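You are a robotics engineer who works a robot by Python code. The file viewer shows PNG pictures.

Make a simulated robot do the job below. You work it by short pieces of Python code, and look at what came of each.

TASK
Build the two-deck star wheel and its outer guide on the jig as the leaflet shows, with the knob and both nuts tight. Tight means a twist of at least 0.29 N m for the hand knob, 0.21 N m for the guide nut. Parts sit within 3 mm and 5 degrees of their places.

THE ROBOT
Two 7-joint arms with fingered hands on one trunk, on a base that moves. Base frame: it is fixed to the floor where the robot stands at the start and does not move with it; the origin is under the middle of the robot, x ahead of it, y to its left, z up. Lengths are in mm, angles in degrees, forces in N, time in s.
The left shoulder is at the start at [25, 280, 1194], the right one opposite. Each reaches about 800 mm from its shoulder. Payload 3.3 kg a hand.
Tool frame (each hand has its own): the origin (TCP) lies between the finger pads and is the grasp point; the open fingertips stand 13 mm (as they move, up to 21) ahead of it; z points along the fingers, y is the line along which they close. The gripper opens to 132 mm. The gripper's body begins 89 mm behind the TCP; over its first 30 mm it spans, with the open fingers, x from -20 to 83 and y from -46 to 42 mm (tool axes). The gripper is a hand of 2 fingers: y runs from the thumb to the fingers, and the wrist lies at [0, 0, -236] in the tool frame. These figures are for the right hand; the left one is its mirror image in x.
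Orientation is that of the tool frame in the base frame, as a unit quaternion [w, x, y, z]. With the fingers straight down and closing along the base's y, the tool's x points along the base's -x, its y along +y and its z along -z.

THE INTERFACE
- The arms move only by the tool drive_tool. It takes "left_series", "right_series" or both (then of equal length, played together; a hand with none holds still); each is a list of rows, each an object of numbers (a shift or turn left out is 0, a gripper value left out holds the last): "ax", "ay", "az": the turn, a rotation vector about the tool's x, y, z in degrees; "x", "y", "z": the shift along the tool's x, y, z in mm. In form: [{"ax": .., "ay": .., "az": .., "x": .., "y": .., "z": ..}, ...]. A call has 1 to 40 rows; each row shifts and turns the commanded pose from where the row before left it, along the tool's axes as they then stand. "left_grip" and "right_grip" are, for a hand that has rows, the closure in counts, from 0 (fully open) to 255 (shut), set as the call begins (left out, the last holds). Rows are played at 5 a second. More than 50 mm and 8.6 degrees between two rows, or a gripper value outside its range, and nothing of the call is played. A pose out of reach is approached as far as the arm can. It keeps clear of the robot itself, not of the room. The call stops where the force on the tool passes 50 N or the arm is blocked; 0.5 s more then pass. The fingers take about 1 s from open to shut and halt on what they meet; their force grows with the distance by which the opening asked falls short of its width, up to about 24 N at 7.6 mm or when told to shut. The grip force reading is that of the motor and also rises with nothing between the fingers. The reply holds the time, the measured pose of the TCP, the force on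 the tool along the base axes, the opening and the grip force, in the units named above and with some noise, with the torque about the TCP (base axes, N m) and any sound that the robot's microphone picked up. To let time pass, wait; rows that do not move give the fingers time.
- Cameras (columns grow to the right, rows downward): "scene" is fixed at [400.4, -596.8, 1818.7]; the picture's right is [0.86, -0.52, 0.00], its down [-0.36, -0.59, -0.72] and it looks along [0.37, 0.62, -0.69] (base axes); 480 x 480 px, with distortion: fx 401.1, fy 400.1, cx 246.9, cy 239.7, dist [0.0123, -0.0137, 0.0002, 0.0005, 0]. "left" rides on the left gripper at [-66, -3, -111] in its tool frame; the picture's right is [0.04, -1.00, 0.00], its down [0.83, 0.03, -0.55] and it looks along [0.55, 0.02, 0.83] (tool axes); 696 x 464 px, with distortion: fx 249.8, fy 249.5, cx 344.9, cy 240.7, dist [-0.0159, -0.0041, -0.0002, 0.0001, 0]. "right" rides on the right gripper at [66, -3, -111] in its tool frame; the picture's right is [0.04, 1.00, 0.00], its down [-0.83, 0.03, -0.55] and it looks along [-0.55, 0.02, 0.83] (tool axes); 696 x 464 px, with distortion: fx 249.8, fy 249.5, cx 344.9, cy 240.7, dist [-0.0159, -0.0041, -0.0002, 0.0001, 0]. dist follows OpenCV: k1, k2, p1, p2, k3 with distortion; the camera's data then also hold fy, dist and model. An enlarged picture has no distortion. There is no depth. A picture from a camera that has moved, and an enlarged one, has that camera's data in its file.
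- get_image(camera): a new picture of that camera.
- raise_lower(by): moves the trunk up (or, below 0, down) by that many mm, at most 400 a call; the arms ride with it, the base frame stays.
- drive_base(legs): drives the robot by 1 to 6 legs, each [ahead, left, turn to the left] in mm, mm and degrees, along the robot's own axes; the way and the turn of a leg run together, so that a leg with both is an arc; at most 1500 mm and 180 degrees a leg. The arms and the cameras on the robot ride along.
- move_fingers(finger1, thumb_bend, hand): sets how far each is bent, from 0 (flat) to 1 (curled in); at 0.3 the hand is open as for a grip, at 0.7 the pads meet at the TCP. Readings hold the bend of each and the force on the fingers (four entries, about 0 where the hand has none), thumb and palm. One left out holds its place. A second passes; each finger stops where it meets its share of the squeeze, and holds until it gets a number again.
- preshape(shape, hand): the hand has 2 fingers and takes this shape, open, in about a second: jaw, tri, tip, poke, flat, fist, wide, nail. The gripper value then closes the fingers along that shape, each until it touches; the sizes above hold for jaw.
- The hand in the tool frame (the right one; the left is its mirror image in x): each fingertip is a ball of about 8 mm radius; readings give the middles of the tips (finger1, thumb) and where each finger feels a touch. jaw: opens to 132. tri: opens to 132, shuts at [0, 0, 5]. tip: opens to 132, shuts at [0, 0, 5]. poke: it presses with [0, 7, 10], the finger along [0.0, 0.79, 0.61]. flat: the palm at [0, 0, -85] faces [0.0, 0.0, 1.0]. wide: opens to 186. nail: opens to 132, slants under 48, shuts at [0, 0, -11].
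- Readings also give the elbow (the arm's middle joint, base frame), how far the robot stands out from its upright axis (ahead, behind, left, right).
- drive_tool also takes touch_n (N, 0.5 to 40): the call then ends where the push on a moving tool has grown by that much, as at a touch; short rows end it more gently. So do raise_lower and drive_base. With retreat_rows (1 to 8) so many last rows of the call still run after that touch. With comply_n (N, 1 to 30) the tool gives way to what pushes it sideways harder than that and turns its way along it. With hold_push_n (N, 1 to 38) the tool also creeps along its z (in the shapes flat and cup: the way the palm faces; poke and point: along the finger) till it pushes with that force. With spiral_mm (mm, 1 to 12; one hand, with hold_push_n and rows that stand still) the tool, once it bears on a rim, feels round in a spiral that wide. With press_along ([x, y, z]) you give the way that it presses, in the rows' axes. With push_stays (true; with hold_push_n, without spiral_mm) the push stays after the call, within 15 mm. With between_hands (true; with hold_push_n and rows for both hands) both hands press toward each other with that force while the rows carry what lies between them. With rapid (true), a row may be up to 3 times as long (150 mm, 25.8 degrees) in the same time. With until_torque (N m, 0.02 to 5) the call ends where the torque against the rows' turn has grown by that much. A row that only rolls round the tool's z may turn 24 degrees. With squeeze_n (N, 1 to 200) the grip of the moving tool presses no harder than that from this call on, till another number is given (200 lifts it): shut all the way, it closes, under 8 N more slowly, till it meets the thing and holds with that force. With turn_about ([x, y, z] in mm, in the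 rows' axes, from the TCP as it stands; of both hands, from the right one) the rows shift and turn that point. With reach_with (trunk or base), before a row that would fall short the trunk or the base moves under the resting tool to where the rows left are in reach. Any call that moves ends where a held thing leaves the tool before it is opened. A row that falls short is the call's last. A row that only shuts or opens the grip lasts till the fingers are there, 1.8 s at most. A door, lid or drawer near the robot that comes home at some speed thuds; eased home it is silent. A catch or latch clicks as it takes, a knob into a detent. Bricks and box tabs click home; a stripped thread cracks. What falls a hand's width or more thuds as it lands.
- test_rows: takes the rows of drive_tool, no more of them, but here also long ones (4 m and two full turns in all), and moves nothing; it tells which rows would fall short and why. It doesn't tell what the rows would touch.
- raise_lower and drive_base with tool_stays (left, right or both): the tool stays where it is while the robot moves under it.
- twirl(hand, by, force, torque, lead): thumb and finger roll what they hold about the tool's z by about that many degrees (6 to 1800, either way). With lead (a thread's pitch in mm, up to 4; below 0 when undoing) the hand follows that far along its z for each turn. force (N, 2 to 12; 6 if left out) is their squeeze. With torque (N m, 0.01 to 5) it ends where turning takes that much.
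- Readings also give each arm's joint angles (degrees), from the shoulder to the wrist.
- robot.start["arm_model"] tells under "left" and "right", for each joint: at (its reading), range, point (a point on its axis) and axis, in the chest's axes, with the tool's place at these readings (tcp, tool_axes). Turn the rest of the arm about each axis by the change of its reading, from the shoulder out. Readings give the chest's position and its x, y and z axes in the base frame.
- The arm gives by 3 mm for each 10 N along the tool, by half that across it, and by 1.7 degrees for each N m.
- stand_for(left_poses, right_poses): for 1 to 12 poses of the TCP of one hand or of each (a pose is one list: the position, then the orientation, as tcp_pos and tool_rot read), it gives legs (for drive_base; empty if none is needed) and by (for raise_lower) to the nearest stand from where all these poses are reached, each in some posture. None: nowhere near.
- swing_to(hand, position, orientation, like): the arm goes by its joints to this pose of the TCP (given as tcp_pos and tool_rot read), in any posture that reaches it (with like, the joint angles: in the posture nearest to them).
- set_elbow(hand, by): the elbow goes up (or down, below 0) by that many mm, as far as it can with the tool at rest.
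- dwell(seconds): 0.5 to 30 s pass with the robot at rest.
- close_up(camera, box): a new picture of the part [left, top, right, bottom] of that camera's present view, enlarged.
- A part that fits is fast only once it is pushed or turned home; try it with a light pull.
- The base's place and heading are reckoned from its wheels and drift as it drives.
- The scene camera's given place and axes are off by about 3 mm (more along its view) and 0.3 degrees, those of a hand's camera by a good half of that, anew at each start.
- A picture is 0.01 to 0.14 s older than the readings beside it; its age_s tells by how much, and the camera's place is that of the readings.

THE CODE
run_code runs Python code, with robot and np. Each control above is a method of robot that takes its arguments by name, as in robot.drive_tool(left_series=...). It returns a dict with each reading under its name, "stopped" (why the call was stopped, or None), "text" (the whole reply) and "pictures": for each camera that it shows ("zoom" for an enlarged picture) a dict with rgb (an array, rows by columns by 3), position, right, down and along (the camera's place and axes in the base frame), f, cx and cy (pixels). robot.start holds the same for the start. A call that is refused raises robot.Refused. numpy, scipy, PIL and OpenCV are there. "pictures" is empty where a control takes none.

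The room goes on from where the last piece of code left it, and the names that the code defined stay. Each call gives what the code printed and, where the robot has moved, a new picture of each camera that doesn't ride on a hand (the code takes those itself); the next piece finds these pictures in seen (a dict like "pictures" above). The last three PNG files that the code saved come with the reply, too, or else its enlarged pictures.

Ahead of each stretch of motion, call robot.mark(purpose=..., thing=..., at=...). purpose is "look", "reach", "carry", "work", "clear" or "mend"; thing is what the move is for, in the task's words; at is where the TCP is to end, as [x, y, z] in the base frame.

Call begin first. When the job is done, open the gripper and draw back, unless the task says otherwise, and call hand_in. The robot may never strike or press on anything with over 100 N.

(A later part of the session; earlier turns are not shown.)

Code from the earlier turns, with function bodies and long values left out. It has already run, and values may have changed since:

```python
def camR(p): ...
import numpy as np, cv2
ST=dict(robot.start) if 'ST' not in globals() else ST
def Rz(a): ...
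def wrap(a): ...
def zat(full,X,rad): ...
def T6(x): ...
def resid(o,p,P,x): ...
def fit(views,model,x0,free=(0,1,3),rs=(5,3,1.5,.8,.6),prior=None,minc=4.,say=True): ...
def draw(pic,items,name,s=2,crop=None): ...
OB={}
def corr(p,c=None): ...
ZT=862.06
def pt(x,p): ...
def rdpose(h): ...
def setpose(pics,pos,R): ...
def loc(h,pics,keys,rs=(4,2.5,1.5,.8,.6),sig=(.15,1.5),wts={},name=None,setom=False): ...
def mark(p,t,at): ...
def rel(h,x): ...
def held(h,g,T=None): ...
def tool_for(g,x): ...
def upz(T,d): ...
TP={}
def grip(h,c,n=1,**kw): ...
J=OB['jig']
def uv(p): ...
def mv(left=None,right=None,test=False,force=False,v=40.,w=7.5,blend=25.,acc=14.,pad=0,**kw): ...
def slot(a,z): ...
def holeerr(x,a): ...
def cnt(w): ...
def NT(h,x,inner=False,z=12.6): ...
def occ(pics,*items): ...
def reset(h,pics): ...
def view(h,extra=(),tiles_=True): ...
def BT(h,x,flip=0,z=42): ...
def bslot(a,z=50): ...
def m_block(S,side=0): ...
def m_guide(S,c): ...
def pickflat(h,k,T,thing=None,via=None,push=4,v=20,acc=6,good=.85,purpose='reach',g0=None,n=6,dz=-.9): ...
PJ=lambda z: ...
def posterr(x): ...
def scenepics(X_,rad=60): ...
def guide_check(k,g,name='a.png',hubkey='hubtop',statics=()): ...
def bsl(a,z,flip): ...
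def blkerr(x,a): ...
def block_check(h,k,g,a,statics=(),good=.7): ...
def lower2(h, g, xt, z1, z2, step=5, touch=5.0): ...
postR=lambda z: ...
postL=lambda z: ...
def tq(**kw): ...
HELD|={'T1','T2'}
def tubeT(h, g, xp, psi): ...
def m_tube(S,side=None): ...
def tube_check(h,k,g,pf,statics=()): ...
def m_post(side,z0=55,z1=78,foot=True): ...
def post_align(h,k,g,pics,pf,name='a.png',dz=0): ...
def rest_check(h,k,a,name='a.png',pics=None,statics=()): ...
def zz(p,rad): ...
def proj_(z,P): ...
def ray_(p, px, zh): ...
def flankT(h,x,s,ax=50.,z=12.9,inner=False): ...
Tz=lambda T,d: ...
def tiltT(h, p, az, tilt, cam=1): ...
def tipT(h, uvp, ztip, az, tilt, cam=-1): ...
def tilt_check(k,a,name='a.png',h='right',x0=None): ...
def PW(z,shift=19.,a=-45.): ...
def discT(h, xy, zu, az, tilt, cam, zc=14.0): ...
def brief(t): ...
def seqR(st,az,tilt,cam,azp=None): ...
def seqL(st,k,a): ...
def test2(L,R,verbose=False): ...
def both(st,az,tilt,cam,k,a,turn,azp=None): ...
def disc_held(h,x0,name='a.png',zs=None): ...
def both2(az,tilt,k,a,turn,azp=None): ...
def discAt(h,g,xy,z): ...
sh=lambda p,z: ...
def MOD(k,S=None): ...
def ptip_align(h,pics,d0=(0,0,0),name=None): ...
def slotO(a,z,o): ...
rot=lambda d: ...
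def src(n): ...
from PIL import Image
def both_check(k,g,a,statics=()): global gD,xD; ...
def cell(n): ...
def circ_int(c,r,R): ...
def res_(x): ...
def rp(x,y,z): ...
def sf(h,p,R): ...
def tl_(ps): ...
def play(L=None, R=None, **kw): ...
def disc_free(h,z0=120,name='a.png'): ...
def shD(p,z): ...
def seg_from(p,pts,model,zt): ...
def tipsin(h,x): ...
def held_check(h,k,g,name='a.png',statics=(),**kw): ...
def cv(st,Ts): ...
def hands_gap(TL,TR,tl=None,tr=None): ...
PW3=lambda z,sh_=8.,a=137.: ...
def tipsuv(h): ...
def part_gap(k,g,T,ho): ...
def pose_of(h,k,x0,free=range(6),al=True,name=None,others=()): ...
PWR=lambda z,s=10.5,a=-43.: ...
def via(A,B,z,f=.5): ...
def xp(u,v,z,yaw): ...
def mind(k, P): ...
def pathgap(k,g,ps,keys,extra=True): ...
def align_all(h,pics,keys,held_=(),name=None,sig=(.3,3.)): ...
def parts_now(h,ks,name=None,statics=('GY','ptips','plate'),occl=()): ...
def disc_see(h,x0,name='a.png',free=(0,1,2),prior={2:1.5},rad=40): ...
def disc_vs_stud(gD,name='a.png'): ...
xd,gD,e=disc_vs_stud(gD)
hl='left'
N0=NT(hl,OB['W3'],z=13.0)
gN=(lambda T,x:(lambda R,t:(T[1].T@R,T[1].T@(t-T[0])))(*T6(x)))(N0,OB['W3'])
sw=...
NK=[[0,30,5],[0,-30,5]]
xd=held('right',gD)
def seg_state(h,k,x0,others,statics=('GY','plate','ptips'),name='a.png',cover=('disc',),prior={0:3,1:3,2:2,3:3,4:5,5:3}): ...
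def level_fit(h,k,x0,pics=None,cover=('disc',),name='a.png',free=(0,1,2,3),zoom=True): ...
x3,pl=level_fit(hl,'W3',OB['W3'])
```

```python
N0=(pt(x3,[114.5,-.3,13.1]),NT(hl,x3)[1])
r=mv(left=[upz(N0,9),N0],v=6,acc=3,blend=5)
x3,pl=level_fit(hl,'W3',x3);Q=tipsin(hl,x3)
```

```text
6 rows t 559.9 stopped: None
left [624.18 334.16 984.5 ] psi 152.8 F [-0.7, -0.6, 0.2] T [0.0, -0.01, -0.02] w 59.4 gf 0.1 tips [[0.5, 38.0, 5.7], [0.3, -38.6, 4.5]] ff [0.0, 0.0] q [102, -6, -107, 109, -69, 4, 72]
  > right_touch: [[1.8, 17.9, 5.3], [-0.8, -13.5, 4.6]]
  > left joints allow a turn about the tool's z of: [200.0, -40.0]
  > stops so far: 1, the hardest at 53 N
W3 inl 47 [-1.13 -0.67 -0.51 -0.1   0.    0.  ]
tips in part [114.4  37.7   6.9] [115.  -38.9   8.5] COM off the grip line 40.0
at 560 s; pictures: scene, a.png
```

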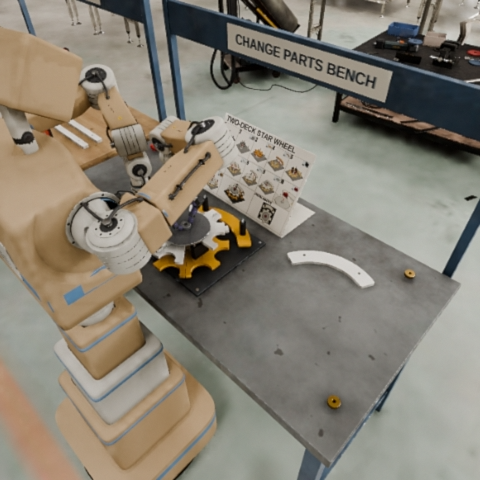

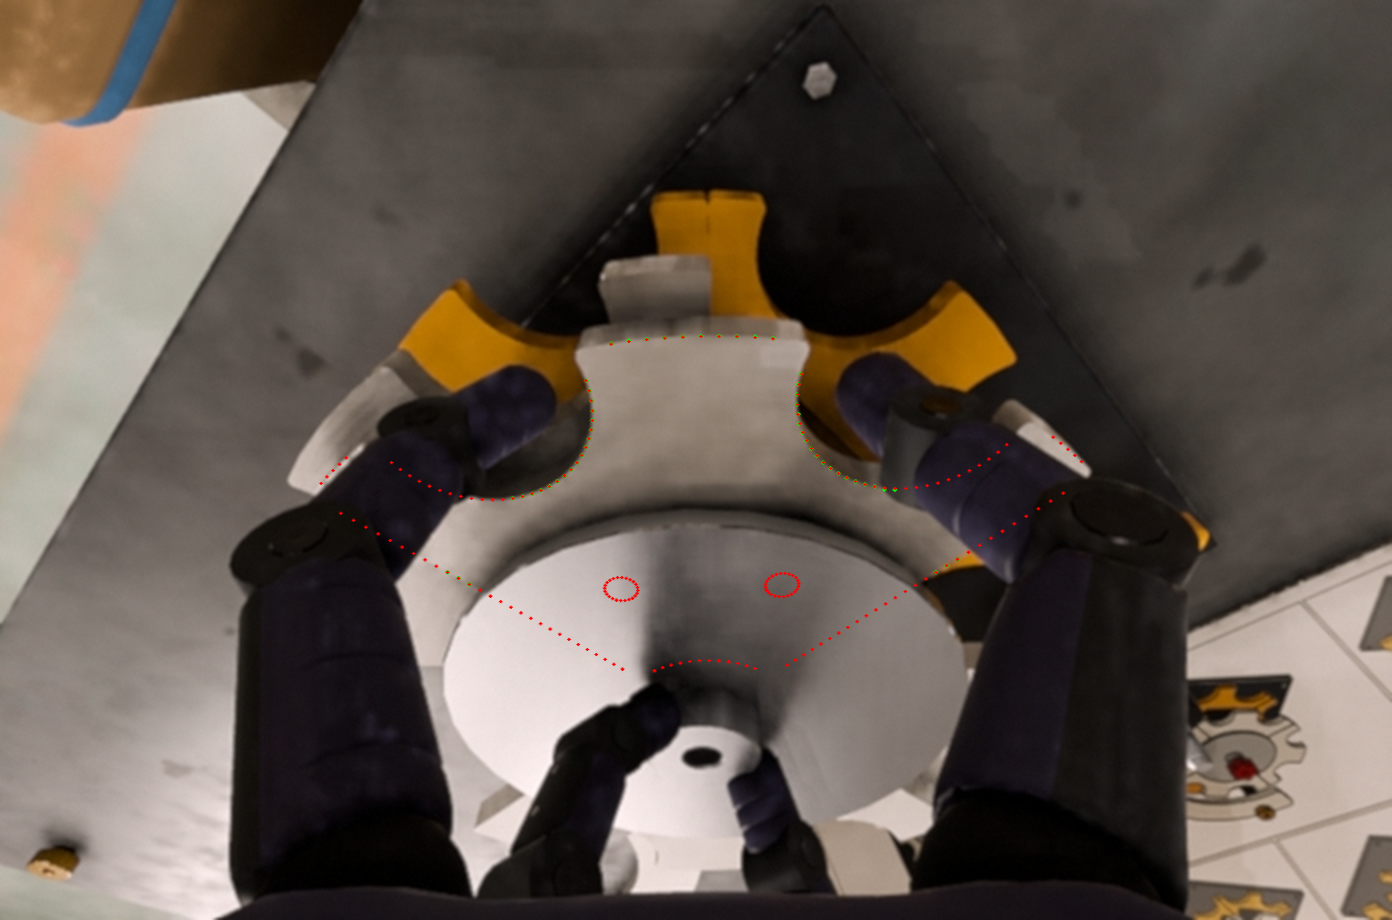

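```python
r=grip(hl,255,n=4)
if min(ST['left_finger forces'][0],ST['left_finger forces'][4])<18:r=grip(hl,255,n=2)
x3,pl=level_fit(hl,'W3',x3);Q=tipsin(hl,x3);gN=rel(hl,x3);HELD.add('W3')
occ(pl,('disc',OB['disc']),('W3',x3))
for k in('W4','Y1','Y4','plate'):
    xx,_=fit(pl,MOD(k),OB[k],free=(0,1),rs=(3,2,1.2,.8,.6),minc=2.5,say=False);print(k,(xx-OB[k])[:2].round(1))
print('W3',(x3-OB['W3']).round(1))
```

```text
t 561.5 stopped: None
left [624.18 334.16 984.5 ] psi 152.8 F [-0.1, -0.6, 0.4] T [-0.03, 0.01, 0.01] w 38.5 gf 24.2 tips [[-0.1, 26.1, 5.2], [0.7, -26.7, 4.0]] ff [23.0, 23.1] q [102, -6, -107, 109, -69, 4, 72]
  > left_mean force: [-0.09, 0.04, -0.02]
  > left_touch: [[-0.2, 22.0, 4.9], [0.0, -21.8, 3.6]]
  > right_mean force: [0.08, 0.19, -3.16]
  > right_touch: [[1.1, 18.2, 5.0], [-0.8, -12.0, 4.3]]
  > left joints allow a turn about the tool's z of: [200.0, -40.0]
  > stops so far: 1, the hardest at 53 N
W3 inl 65 [-1.16  1.59  4.71 -1.7   0.    0.  ]
tips in part [112.4  30.1   2.7] [113.5 -22.7   4.2] COM off the grip line 38.3
W4 [-1.4 -0.7]
Y1 [-1.1 -1.4]
Y4 [-1.2 -0.2]
plate [-1.6 -0.6]
W3 [-2.2 -0.4  4.4 -1.6  0.   0. ]
at 562 s; pictures: scene, a.png
```

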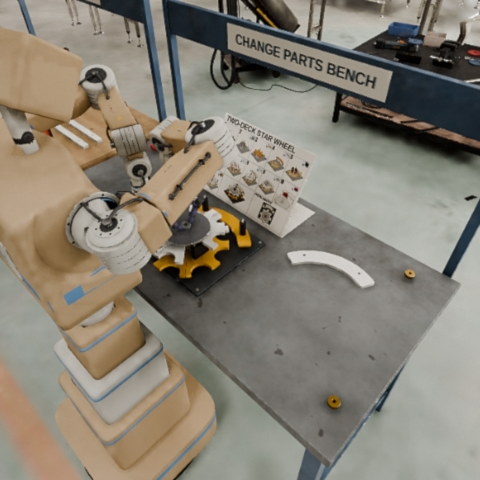

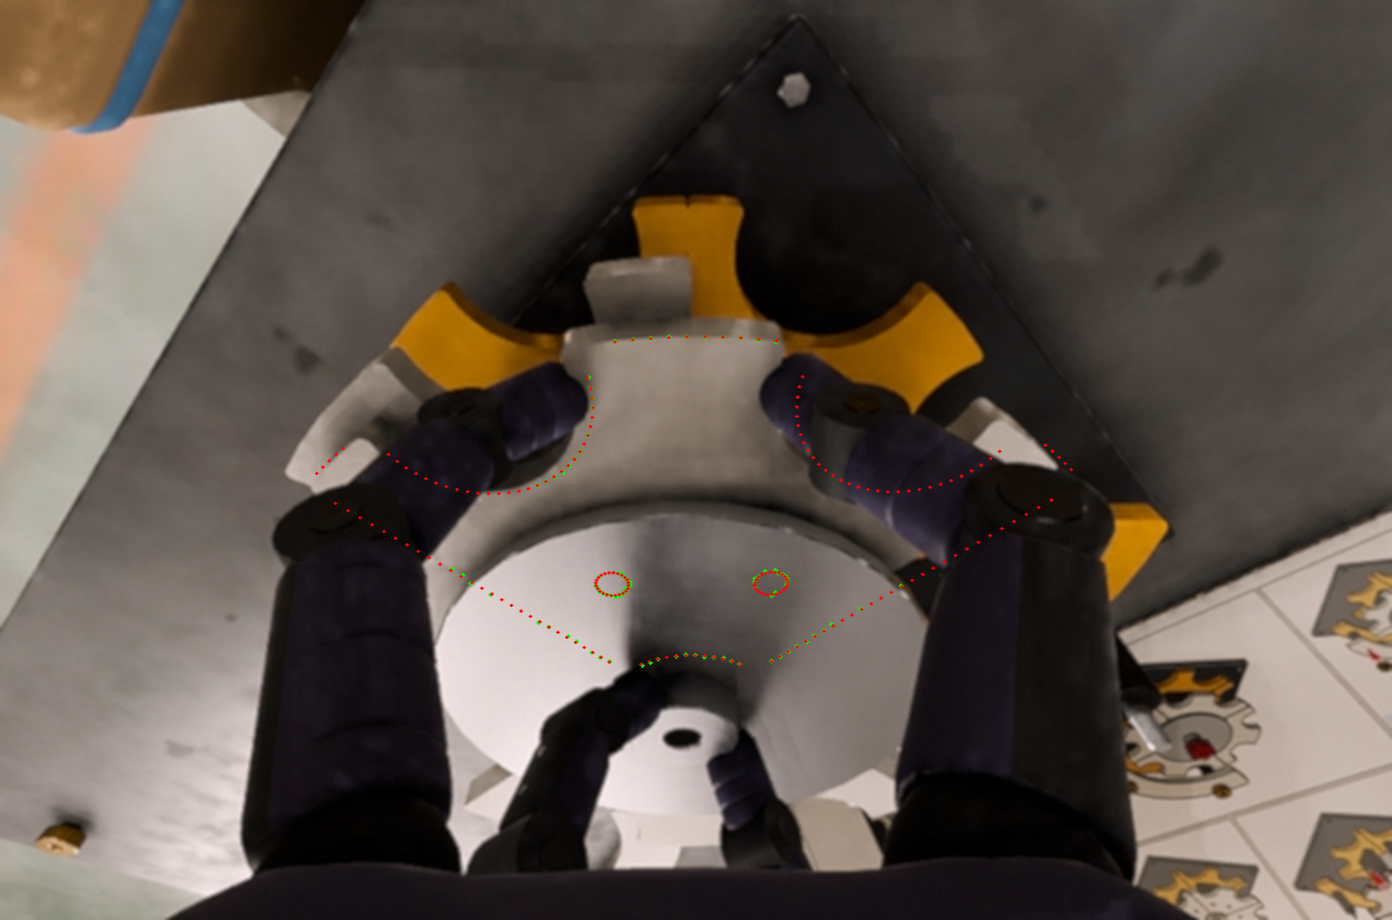

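```python
x3=x3-np.array([-1.16,1.59,4.71,-1.7,0,0])
M=MOD('W3');print(len(M),[np.shape(m) for m in M])
def outer(M,r0=88.):
    m=np.linalg.norm(M[0][:,:2],axis=1)>r0;return tuple(np.asarray(a)[m] if np.ndim(a) and len(a)==len(m) else a for a in M)
MO=outer(M);print(len(MO[0]))
pl=view(hl);reset(hl,pl);occ(pl,('disc',OB['disc']))
x,O=fit(pl,MO,x3,free=(0,1,2,3),rs=(1.2,.8,.5),minc=2.5,prior={0:1,1:1,2:.5,3:.5});print((x-x3).round(2));tipsin(hl,x)
z=zat(pl[0],pt(x,[100,0,10]),100);setpose([z],pl[0]['position'],camR(pl[0]));draw(z,[(MO,x,O[0])],'a.png',s=2)
pr=view('right');O=align_all('right',pr,['W1','W4','GY','ptips'],[('disc',OB['disc'])]);occ(pr,('disc',OB['disc']))
xr,Or=fit(pr,MO,OB['W3'],free=(0,1,3),rs=(2.5,1.5,.8,.5),minc=2.5);print('right cam',(xr-OB['W3']).round(2),'left-readings',(x-OB['W3']).round(2))
draw(pr[0],[(MO,xr,Or[0])],'b.png',s=2);xL=x
```

```text
3 [(196, 3), (196, 3), (196,)]
102
fit [726.89 279.66 971.71 152.92   0.     0.  ] n 19/102 inl 18 med 0.039
[ 0.26 -0.3  -0.01  0.42  0.    0.  ]
tips in part [115.6  24.8   7.4] [114.7 -28.    8.9] COM off the grip line 40.4
loc right [ 718.65  286.02 1002.67] psi -74.55 lean [ 0.18 -0.24] | -readings [ 0.75 -0.61  0.28] [-0.16 -0.14  0.14] | -planned [ 0.75 -0.61  0.28] | {'W1': (72, 0.1), 'W4': (61, 0.29), 'GY': (50, 0.09), 'ptips': (0, None)}
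fit [728.66 281.85 972.06 152.87   0.     0.  ] n 66/102 inl 65 med 0.044
right cam [ 1.04 -0.07  0.    0.46  0.    0.  ] left-readings [-0.74 -2.27 -0.35  0.51  0.    0.  ]
at 562 s; pictures: a.png, b.png
```

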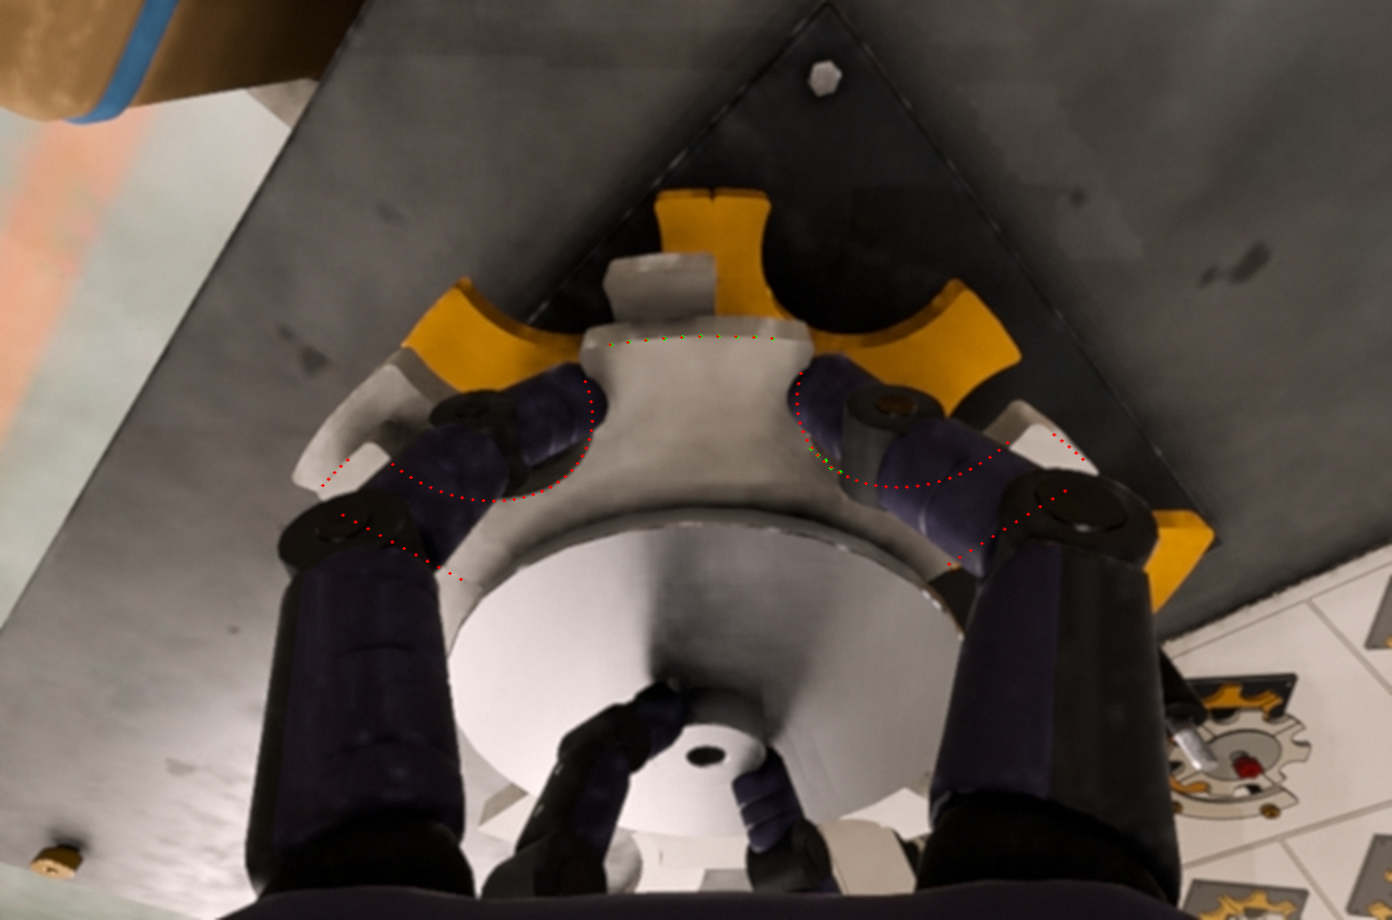

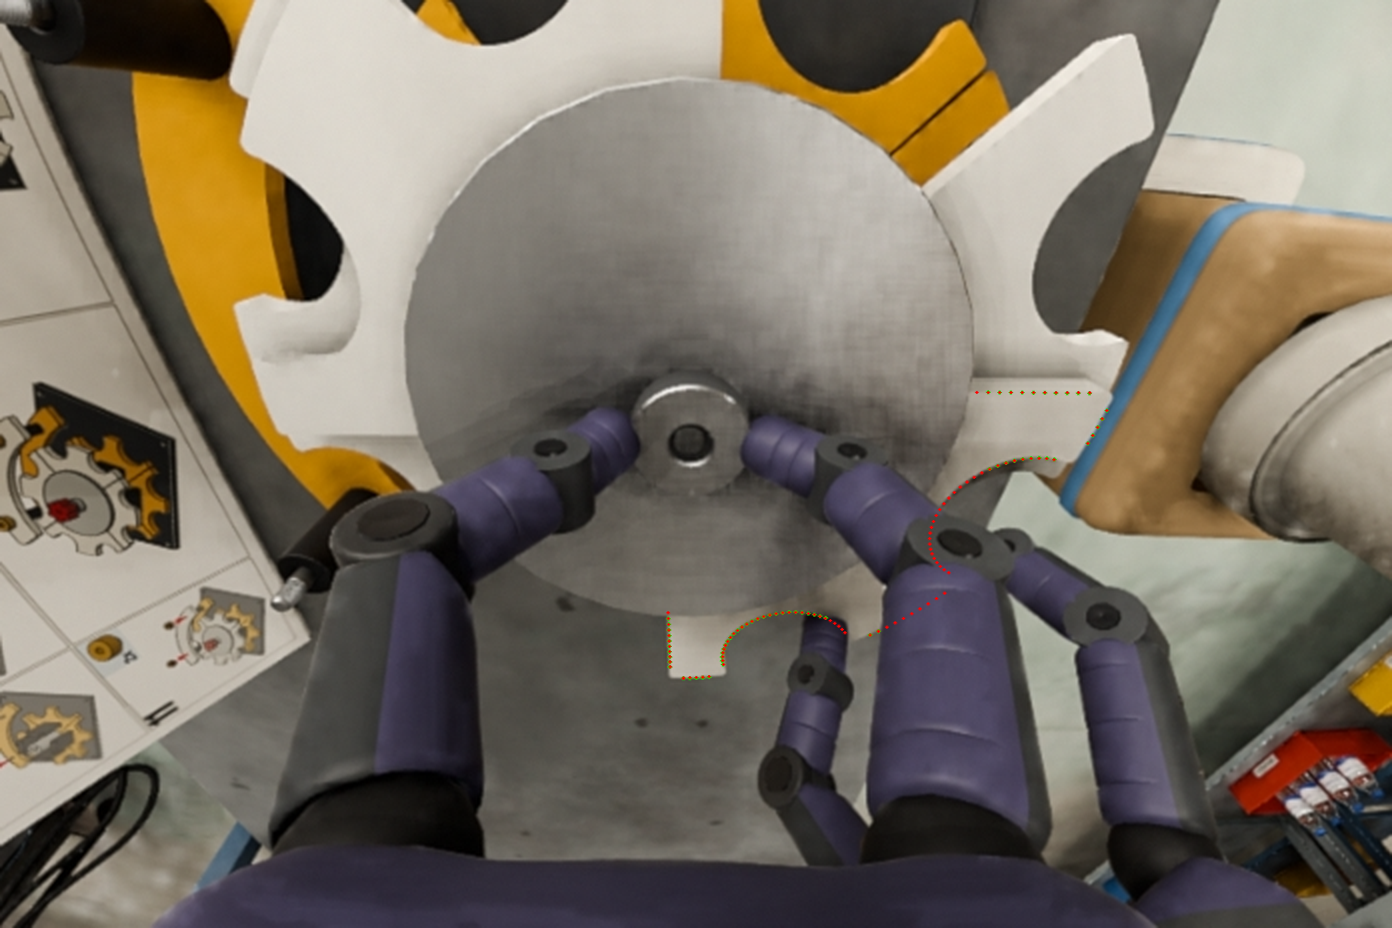

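```python
reset(hl,pl);xL[:3]=pt(xL,[0,-.8,0]);gN=rel(hl,xL)
xr[2]=ZT+110;TP[hl]=(tool_for(gN,xr)[0],TP[hl][1]);gN=rel(hl,xr);print(uv(xr[:3]),xr[3]-OB['hub'][3])
def swing_poses(h,g,x0,a1,n=12,hold=.3,roll=-.7):
    a0=wrap(x0[3]-OB['hub'][3]);R0=Rz(x0[3]);o0=R0.T@(x0[:3]-slot(0,110)[:3]);P=[]
    for i in range(1,n+1):
        f=i/n;f=f*f*(3-2*f)*.6+f*.4;a=a0+wrap(a1-a0)*f;k_=np.clip((f-hold)/(.72-hold),0,1);k_=k_*k_*(3-2*k_)
        x=slot(a,109.9);x[:3]+=Rz(x[3])@np.array([o0[0],o0[1],0])*(1-k_);e=min(i/1.5,1);x[4]=-.7*e;x[5]=roll*e*min((n-i)/2,1);P.append(tool_for(g,x))
    return P
P=swing_poses(hl,gN,xr,90);print([(uv(p).round(0).tolist(),round(p[2]-ZT,1)) for p,R in P])
mark('carry','white segment',tool_for(gN,slot(90,100))[0])
r=play(P,None,touch_n=6.)
def swing_check(k,xg,a,hm='left',hv='right',anchors=('W1','GY','ptips','plate'),tilted=()):
    pr=view(hv);O=align_all(hv,pr,list(anchors),[('disc',OB['disc'])]);occ(pr,('disc',OB['disc']))
    xr,Or=fit(pr,MO,xg,free=(0,1,3),rs=(3,2,1.2,.8,.5),minc=2.5);holeerr(xr,a);draw(pr[0],[(MO,xr,Or[0])],'b.png',s=2)
    pl=view(hm);Image.fromarray(pl[0]['rgb']).resize((1392,928),Image.BICUBIC).save('a.png');return xr,pr,pl
xg=slot(90,109.9);xg[4]=-.7
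xr,pr,pl=swing_check('W3',xg,90)
```

```text
[ 9.03 -7.03] 137.2651582455937
[([-73.0, 74.0], np.float64(123.6)), ([-69.0, 78.0], np.float64(124.1)), ([-63.0, 82.0], np.float64(124.1)), ([-57.0, 87.0], np.float64(124.1)), ([-50.0, 93.0], np.float64(124.1)), ([-43.0, 100.0], np.float64(124.1)), ([-36.0, 107.0], np.float64(124.1)), ([-27.0, 112.0], np.float64(124.1)), ([-18.0, 114.0], np.float64(124.1)), ([-11.0, 115.0], np.float64(124.1)), ([-4.0, 115.0], np.float64(124.1)), ([0.0, 115.0], np.float64(124.1))]
t 566.0 stopped: None
left [686.95 397.13 987.6 ] psi 105.6 F [-0.7, -0.1, -0.2] T [0.02, 0.04, 0.06] w 38.7 gf 23.7 tips [[-0.1, 26.1, 5.2], [0.7, -26.7, 4.0]] ff [23.6, 23.2] q [110, -2, -122, 101, -55, 14, 11]
right [ 717.61  287.75 1002.2 ] psi -74.6 F [0.8, -0.8, -2.4] T [-0.03, 0.0, 0.01] w 26.9 gf 23.7 tips [[0.5, 22.9, 5.6], [-0.6, -18.8, 4.6]] ff [21.2, 21.1] q [104, -6, -109, 90, -70, 13, 6]
  > left_touch: [[0.2, 22.1, 5.2], [0.0, -22.3, 3.8]]
  > right_touch: [[1.3, 18.2, 4.6], [-1.2, -12.5, 3.2]]
  > left joints allow a turn about the tool's z of: [170.0, -170.0]
  > stops so far: 1, the hardest at 53 N
loc right [ 718.6   286.37 1003.14] psi -74.73 lean [ 0.11 -0.33] | -readings [ 0.69 -0.4   0.69] [-0.24 -0.07 -0.04] | -planned [ 0.69 -0.4   0.69] | {'W1': (72, 0.08), 'GY': (51, 0.08), 'ptips': (0, None), 'plate': (6, 0.19)}
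fit [719.85 286.66 971.96 105.61  -0.7    0.  ] n 63/102 inl 45 med 0.125
holes (radial, across, height): [  0.11  -1.63 110.61] [  0.12  -1.63 110.61] pitch -0.7 roll 0.0
at 566 s; pictures: scene, b.png, a.png
```

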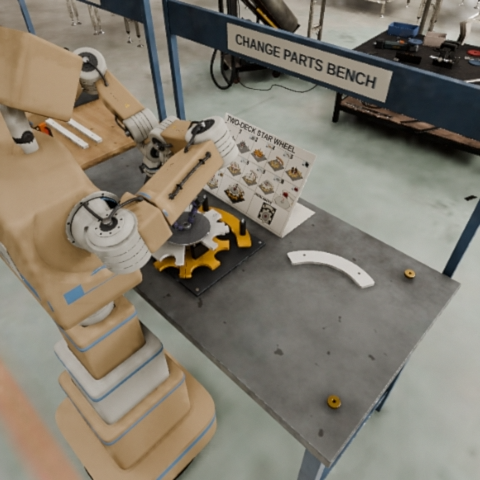

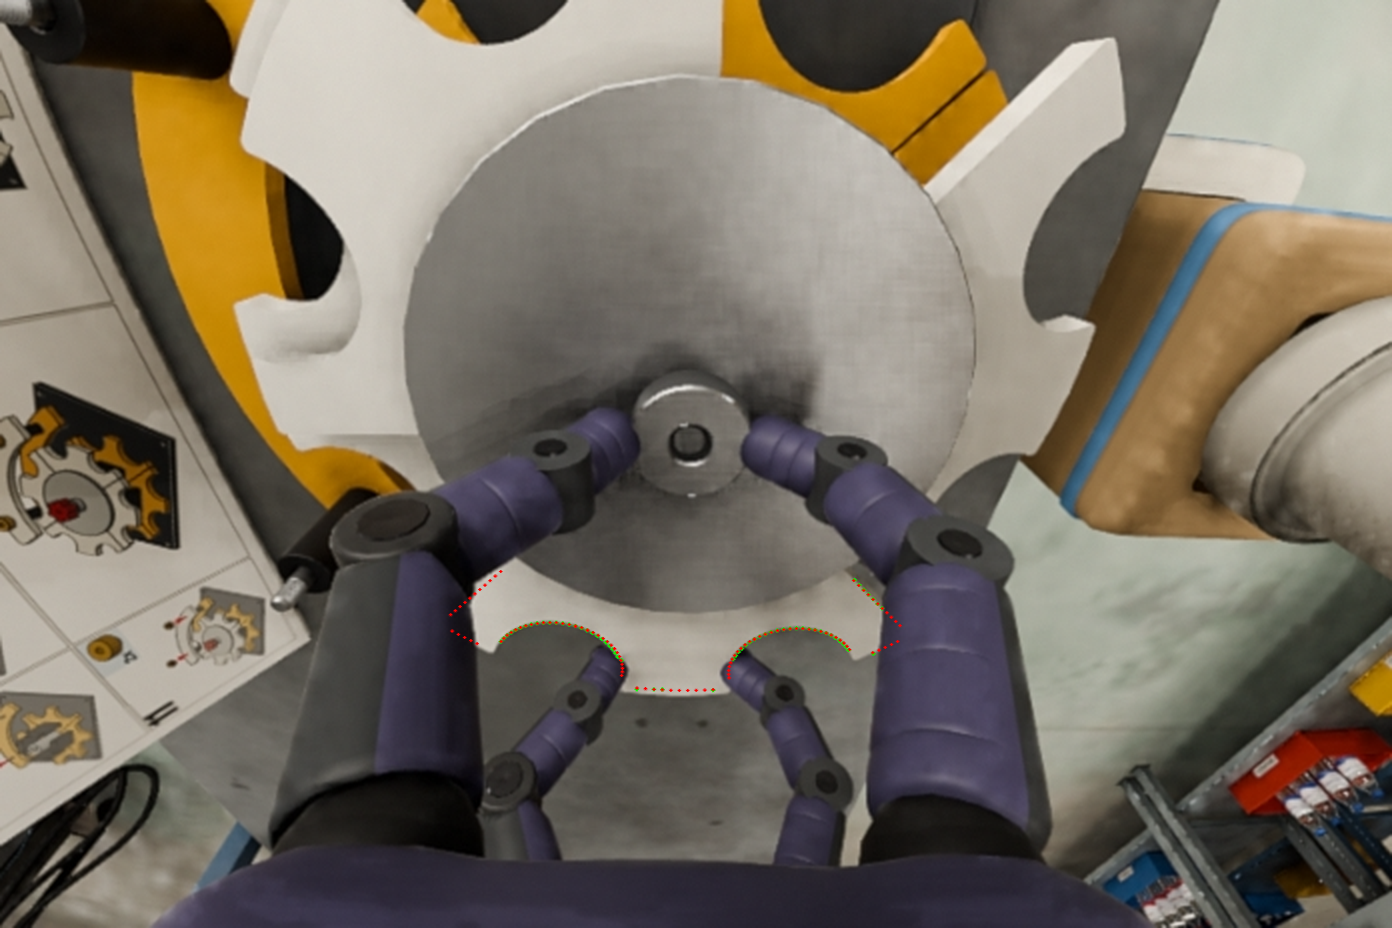

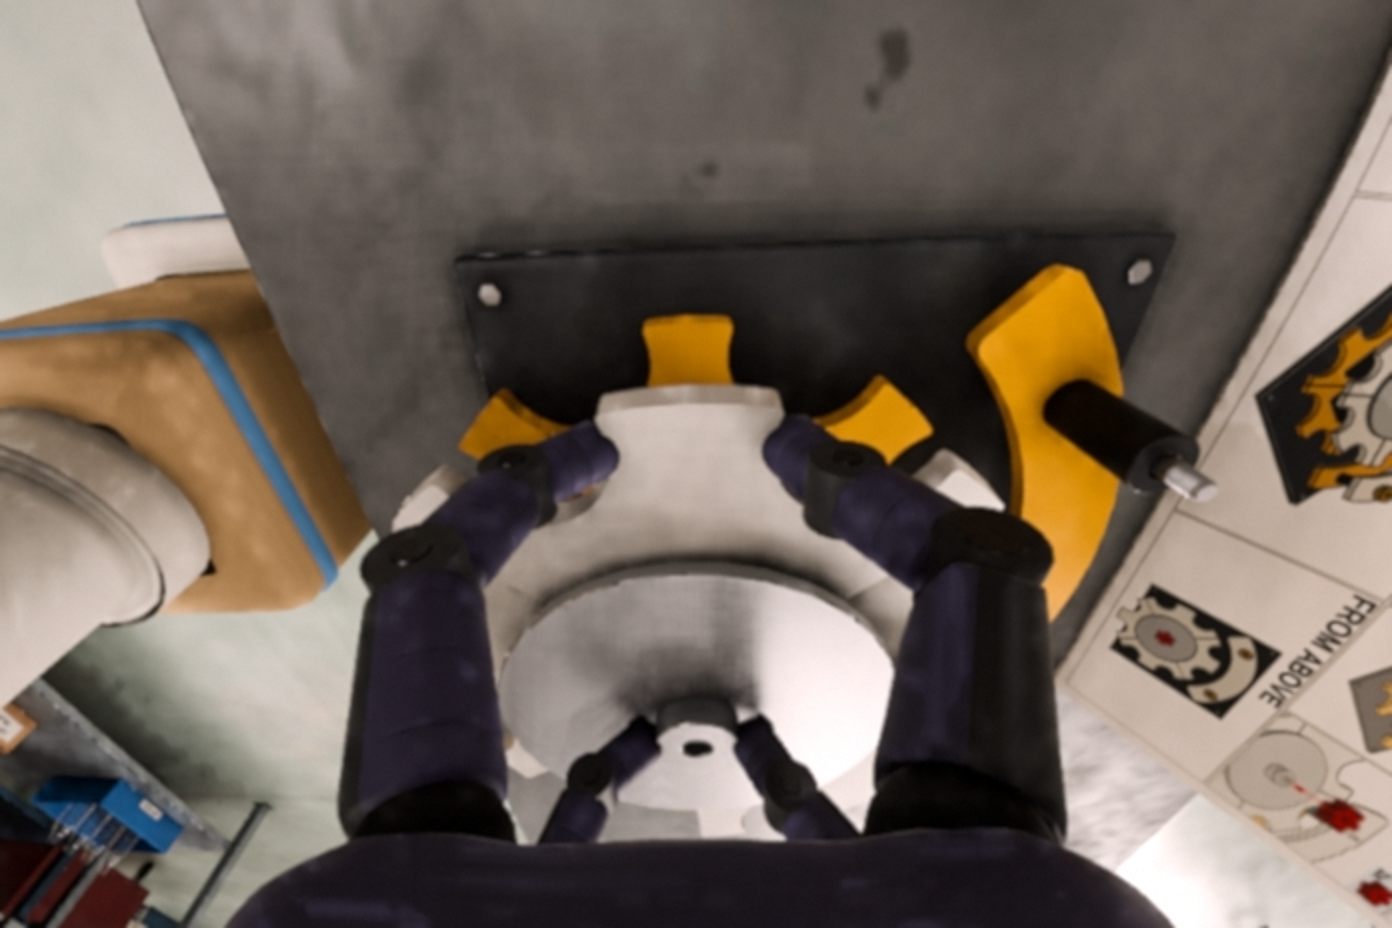

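```python
import inspect
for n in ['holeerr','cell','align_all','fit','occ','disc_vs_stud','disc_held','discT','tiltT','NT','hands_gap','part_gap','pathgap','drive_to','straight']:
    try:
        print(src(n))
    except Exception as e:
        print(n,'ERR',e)
xr,pr,pl=swing_check('W3',slot(90,110),90)
print(xr)
```

```text
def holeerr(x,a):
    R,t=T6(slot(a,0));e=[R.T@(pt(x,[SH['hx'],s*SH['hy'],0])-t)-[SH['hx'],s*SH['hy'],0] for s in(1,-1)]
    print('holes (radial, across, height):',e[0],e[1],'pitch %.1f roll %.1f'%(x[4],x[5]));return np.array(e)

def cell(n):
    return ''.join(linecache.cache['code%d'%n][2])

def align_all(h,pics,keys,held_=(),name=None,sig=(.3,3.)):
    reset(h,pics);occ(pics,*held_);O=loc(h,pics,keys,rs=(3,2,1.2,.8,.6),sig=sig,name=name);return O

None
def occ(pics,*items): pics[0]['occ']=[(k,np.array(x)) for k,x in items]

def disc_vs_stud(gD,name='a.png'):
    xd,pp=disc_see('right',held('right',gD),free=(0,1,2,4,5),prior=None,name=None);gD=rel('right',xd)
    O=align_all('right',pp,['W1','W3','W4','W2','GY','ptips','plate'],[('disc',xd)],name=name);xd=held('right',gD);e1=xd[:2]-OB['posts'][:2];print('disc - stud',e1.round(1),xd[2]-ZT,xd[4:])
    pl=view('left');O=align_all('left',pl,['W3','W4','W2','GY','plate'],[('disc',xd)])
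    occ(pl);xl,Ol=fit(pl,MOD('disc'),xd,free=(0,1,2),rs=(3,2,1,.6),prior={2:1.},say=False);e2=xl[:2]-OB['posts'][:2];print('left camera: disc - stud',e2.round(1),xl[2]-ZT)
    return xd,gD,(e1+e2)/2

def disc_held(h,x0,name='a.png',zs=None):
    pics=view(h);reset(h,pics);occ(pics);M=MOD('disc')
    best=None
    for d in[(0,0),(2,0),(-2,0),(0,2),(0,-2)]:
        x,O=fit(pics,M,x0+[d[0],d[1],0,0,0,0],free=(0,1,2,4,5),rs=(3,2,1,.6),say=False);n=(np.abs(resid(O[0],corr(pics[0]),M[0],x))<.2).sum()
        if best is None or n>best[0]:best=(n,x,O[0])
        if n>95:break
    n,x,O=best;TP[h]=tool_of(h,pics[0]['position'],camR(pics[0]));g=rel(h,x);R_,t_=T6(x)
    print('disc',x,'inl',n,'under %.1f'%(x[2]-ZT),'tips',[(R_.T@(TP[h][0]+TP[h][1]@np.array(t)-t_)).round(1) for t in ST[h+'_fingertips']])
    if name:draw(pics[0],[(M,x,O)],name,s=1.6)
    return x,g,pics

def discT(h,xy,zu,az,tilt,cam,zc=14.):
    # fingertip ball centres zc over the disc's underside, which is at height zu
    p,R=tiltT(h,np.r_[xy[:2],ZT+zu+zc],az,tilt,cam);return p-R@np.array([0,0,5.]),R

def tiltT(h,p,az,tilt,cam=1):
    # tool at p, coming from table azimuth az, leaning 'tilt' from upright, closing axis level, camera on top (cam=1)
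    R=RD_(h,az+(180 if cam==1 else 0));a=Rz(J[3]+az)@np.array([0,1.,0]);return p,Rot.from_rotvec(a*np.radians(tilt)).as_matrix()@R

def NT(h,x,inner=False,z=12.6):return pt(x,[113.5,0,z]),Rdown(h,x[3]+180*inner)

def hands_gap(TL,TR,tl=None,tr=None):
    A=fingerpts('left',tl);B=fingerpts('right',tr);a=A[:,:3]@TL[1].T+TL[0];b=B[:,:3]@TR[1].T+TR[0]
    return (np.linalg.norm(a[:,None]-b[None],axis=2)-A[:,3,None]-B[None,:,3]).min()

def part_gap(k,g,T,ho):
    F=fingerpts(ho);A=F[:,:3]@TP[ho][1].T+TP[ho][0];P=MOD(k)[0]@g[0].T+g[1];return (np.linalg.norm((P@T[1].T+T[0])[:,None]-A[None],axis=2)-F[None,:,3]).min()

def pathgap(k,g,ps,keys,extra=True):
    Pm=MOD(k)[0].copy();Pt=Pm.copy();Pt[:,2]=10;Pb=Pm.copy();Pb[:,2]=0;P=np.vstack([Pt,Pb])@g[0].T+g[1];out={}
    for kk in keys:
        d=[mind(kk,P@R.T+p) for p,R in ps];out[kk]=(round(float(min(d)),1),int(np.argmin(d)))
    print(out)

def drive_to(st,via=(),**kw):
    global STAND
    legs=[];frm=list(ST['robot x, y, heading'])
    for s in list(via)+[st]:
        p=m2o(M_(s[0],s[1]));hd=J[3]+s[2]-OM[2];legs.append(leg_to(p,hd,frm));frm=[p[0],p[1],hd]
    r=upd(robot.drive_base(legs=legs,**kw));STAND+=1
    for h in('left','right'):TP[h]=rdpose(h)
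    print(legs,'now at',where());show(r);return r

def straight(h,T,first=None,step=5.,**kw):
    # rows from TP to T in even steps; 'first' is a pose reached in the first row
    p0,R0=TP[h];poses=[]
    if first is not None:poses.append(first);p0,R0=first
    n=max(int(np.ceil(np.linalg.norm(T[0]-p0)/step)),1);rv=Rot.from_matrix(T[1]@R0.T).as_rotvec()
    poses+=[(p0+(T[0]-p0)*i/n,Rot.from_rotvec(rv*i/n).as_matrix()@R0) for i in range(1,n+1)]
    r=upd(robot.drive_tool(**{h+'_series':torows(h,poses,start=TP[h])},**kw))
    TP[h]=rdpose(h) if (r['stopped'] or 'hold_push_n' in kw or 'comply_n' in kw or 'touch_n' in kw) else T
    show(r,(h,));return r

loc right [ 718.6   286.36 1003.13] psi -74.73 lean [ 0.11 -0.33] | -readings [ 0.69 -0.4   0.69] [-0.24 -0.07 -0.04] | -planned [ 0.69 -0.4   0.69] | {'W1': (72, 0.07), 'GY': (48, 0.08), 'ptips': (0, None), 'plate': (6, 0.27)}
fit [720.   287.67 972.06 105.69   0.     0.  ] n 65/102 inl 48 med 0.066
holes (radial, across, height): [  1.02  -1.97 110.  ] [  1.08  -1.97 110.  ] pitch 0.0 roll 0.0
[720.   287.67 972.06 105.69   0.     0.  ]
at 566 s; pictures: b.png, a.png
```

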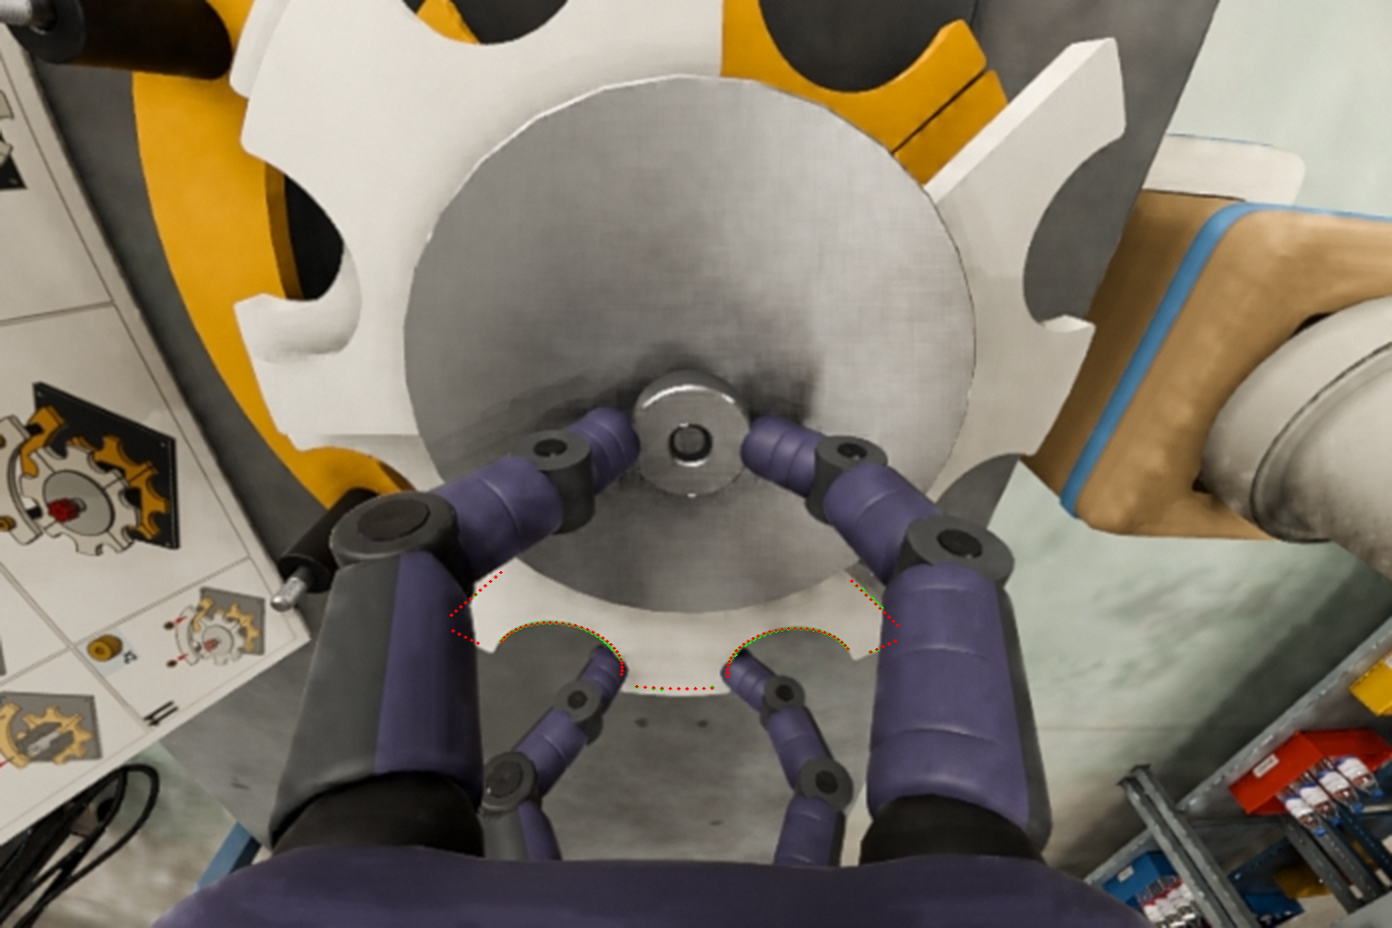

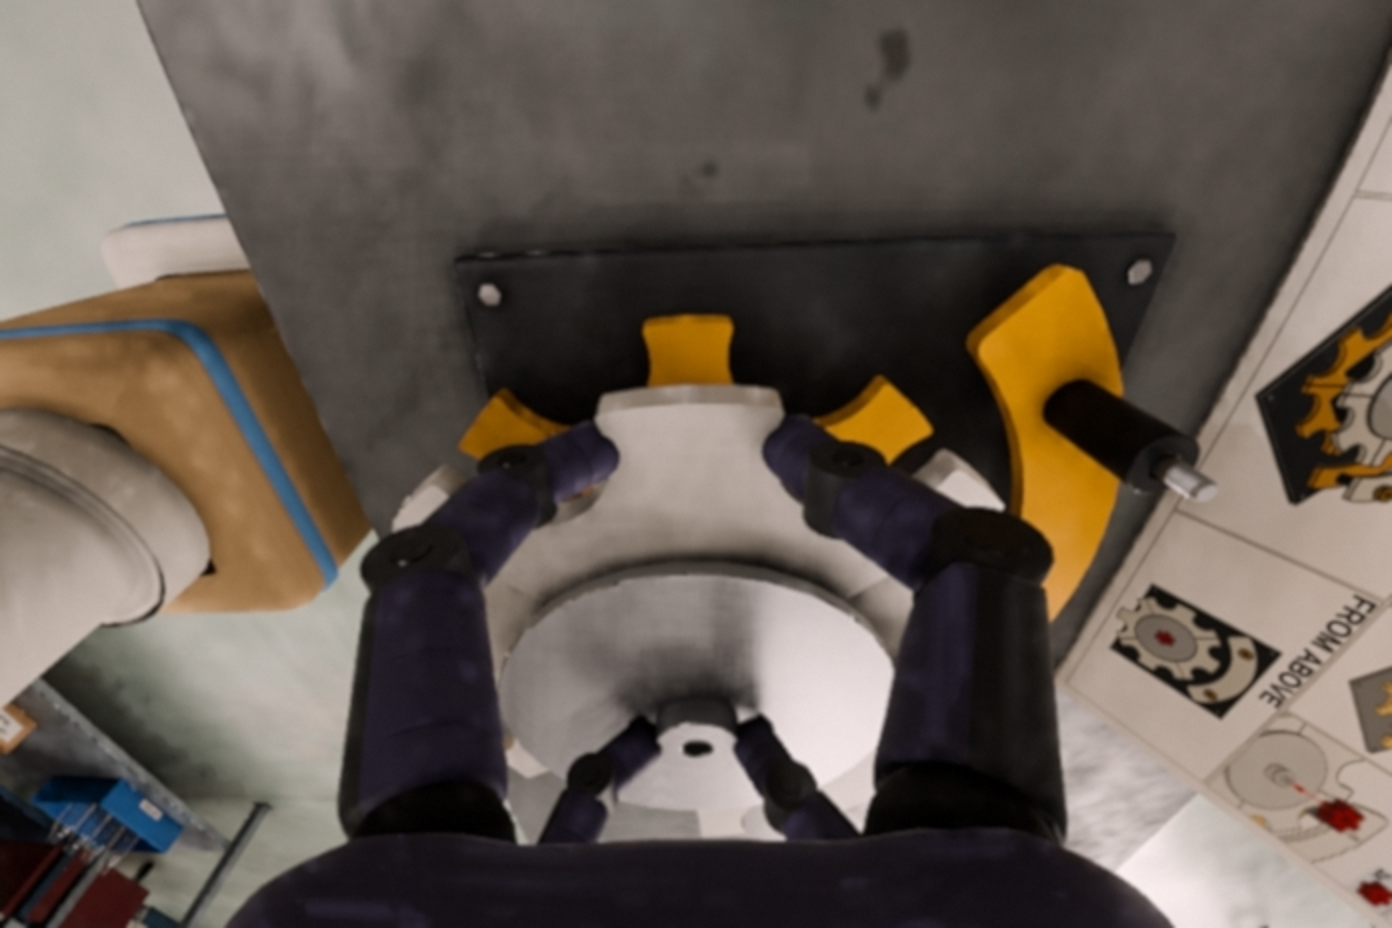

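```python
import linecache
pl=view('left');xg=slot(90,110);O=align_all('left',pl,['Y1','GY','plate','ptips'],[('disc',OB['disc']),('W3',xg)])
occ(pl,('disc',OB['disc']))
x,O_=fit(pl,MO,xg,free=(0,1,2,3),rs=(2.5,1.5,.8,.5),minc=2.5,prior={2:1.});holeerr(x,90)
print('by gN',);holeerr(held('left',gN),90)
z=zat(pl[0],pt(x,[100,0,10]),100);setpose([z],pl[0]['position'],camR(pl[0]));draw(z,[(MO,x,O_[0]),(MOD('Y1'),OB['Y1'],None)],'a.png',s=2)
print(ST['left_finger forces'],ST['right_finger forces'],{k:v for k,v in ST.items() if 'force' in k})
```

```text
loc left [688.59 397.68 987.69] psi 105.40 lean [0.22 0.62] | -readings [ 1.36  0.99 -0.71] [-0.3  -0.16 -0.19] | -planned [ 1.36  0.99 -0.71] | {'Y1': (45, 0.47), 'GY': (48, 0.14), 'plate': (105, 0.17), 'ptips': (24, 0.06)}
fit [718.41 283.21 970.13 105.53   0.     0.  ] n 19/102 inl 18 med 0.028
holes (radial, across, height): [ -2.79   0.6  108.07] [ -2.84   0.6  108.07] pitch 0.0 roll 0.0
by gN
holes (radial, across, height): [  0.2   -0.81 112.23] [  0.08  -0.81 112.31] pitch -0.6 roll -0.1
[23.6, 0.0, 0.1, 0.0, 23.2, 0.0] [21.2, 0.0, 0.1, 0.0, 21.1, 0.0] {'left_force': [-0.7, -0.1, -0.2], 'left_grip_force': 23.7, 'left_finger forces': [23.6, 0.0, 0.1, 0.0, 23.2, 0.0], 'right_force': [0.8, -0.8, -2.4], 'right_grip_force': 23.7, 'right_finger forces': [21.2, 0.0, 0.1, 0.0, 21.1, 0.0], 'left_mean force': [-0.09, 0.04, -0.02], 'right_mean force': [0.08, 0.19, -3.16]}
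at 566 s; pictures: a.png
```

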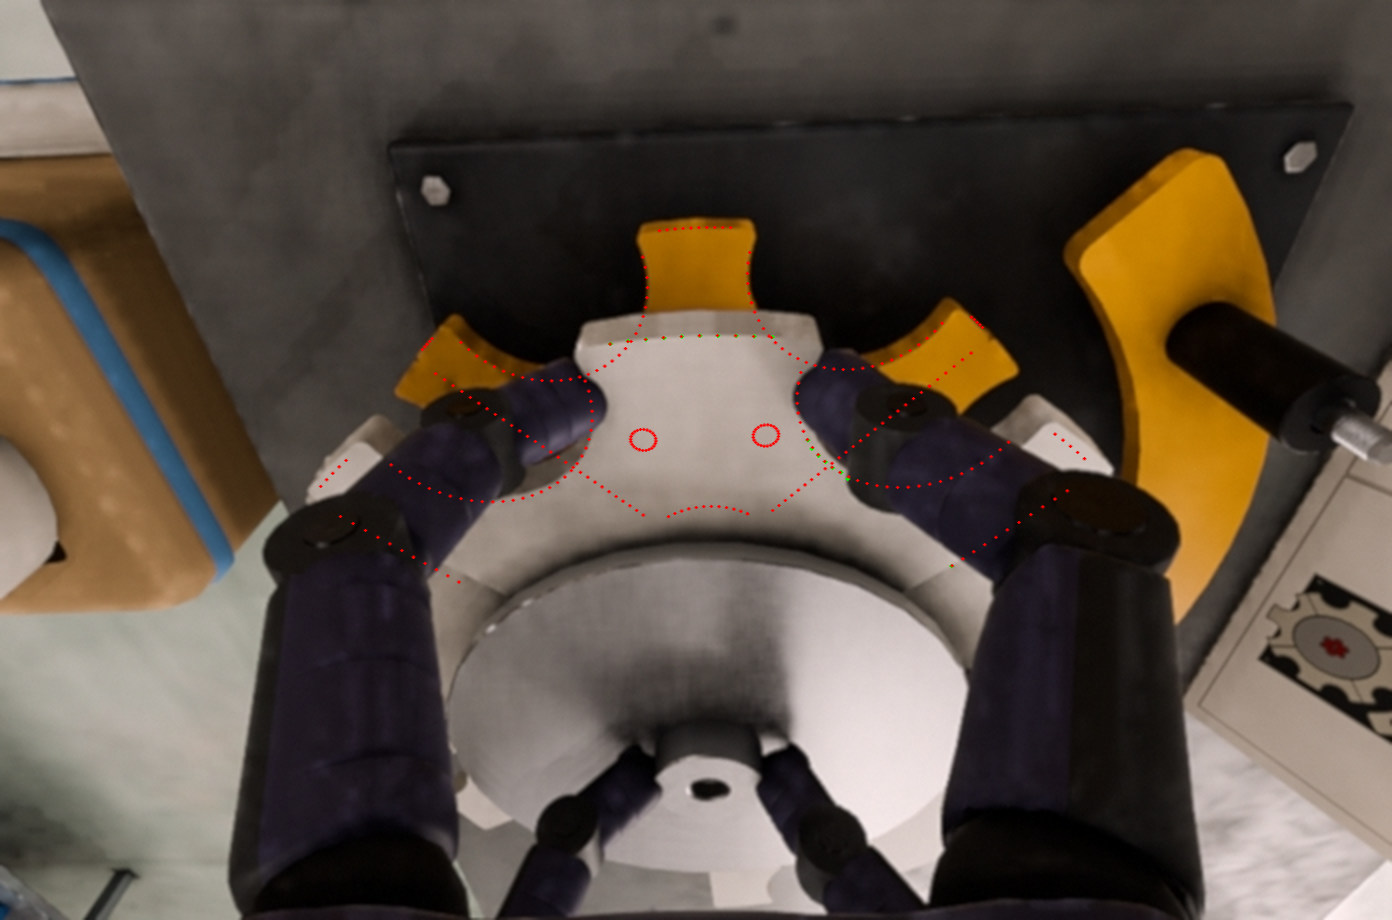

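```python
pr=view('right');O=align_all('right',pr,['W1','GY','ptips','plate'],[('disc',OB['disc'])]);TR_=TP['right']
pl=view('left');O=align_all('left',pl,['GY','plate','ptips'],[('disc',OB['disc']),('W3',slot(90,112))]);TL_=TP['left']
x3=held('left',gN);holeerr(x3,90)
z=zat(pr[0],pt(x3,[100,0,10]),85);setpose([z],pr[0]['position'],camR(pr[0]));draw(z,[(MO,x3,None)],'b.png',s=2)
z2=zat(pl[0],pt(x3,[95,0,10]),75);setpose([z2],pl[0]['position'],camR(pl[0]));draw(z2,[(MO,x3,None),(MOD('disc'),OB['disc'],None),(MOD('Y1'),OB['Y1'],None)],'a.png',s=2)
sp=scenepics([pt(x3,[60,0,10])],110);draw(sp[0],[(MO,x3,None),(MOD('W1'),OB['W1'],None)],'c.png',s=2)
```

```text
loc right [ 718.59  286.37 1003.14] psi -74.73 lean [ 0.11 -0.33] | -readings [ 0.69 -0.4   0.7 ] [-0.24 -0.07 -0.04] | -planned [ 0.69 -0.4   0.7 ] | {'W1': (73, 0.08), 'GY': (51, 0.07), 'ptips': (0, None), 'plate': (5, 0.27)}
loc left [689.46 397.86 987.36] psi 105.24 lean [0.13 0.51] | -readings [ 2.23  1.16 -1.04] [-0.4  -0.07 -0.34] | -planned [ 2.23  1.16 -1.04] | {'GY': (47, 0.21), 'plate': (103, 0.4), 'ptips': (24, 0.07)}
holes (radial, across, height): [  0.18  -1.52 112.02] [ -0.06  -1.52 112.02] pitch -0.5 roll 0.0
at 566 s; pictures: b.png, a.png, c.png
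```

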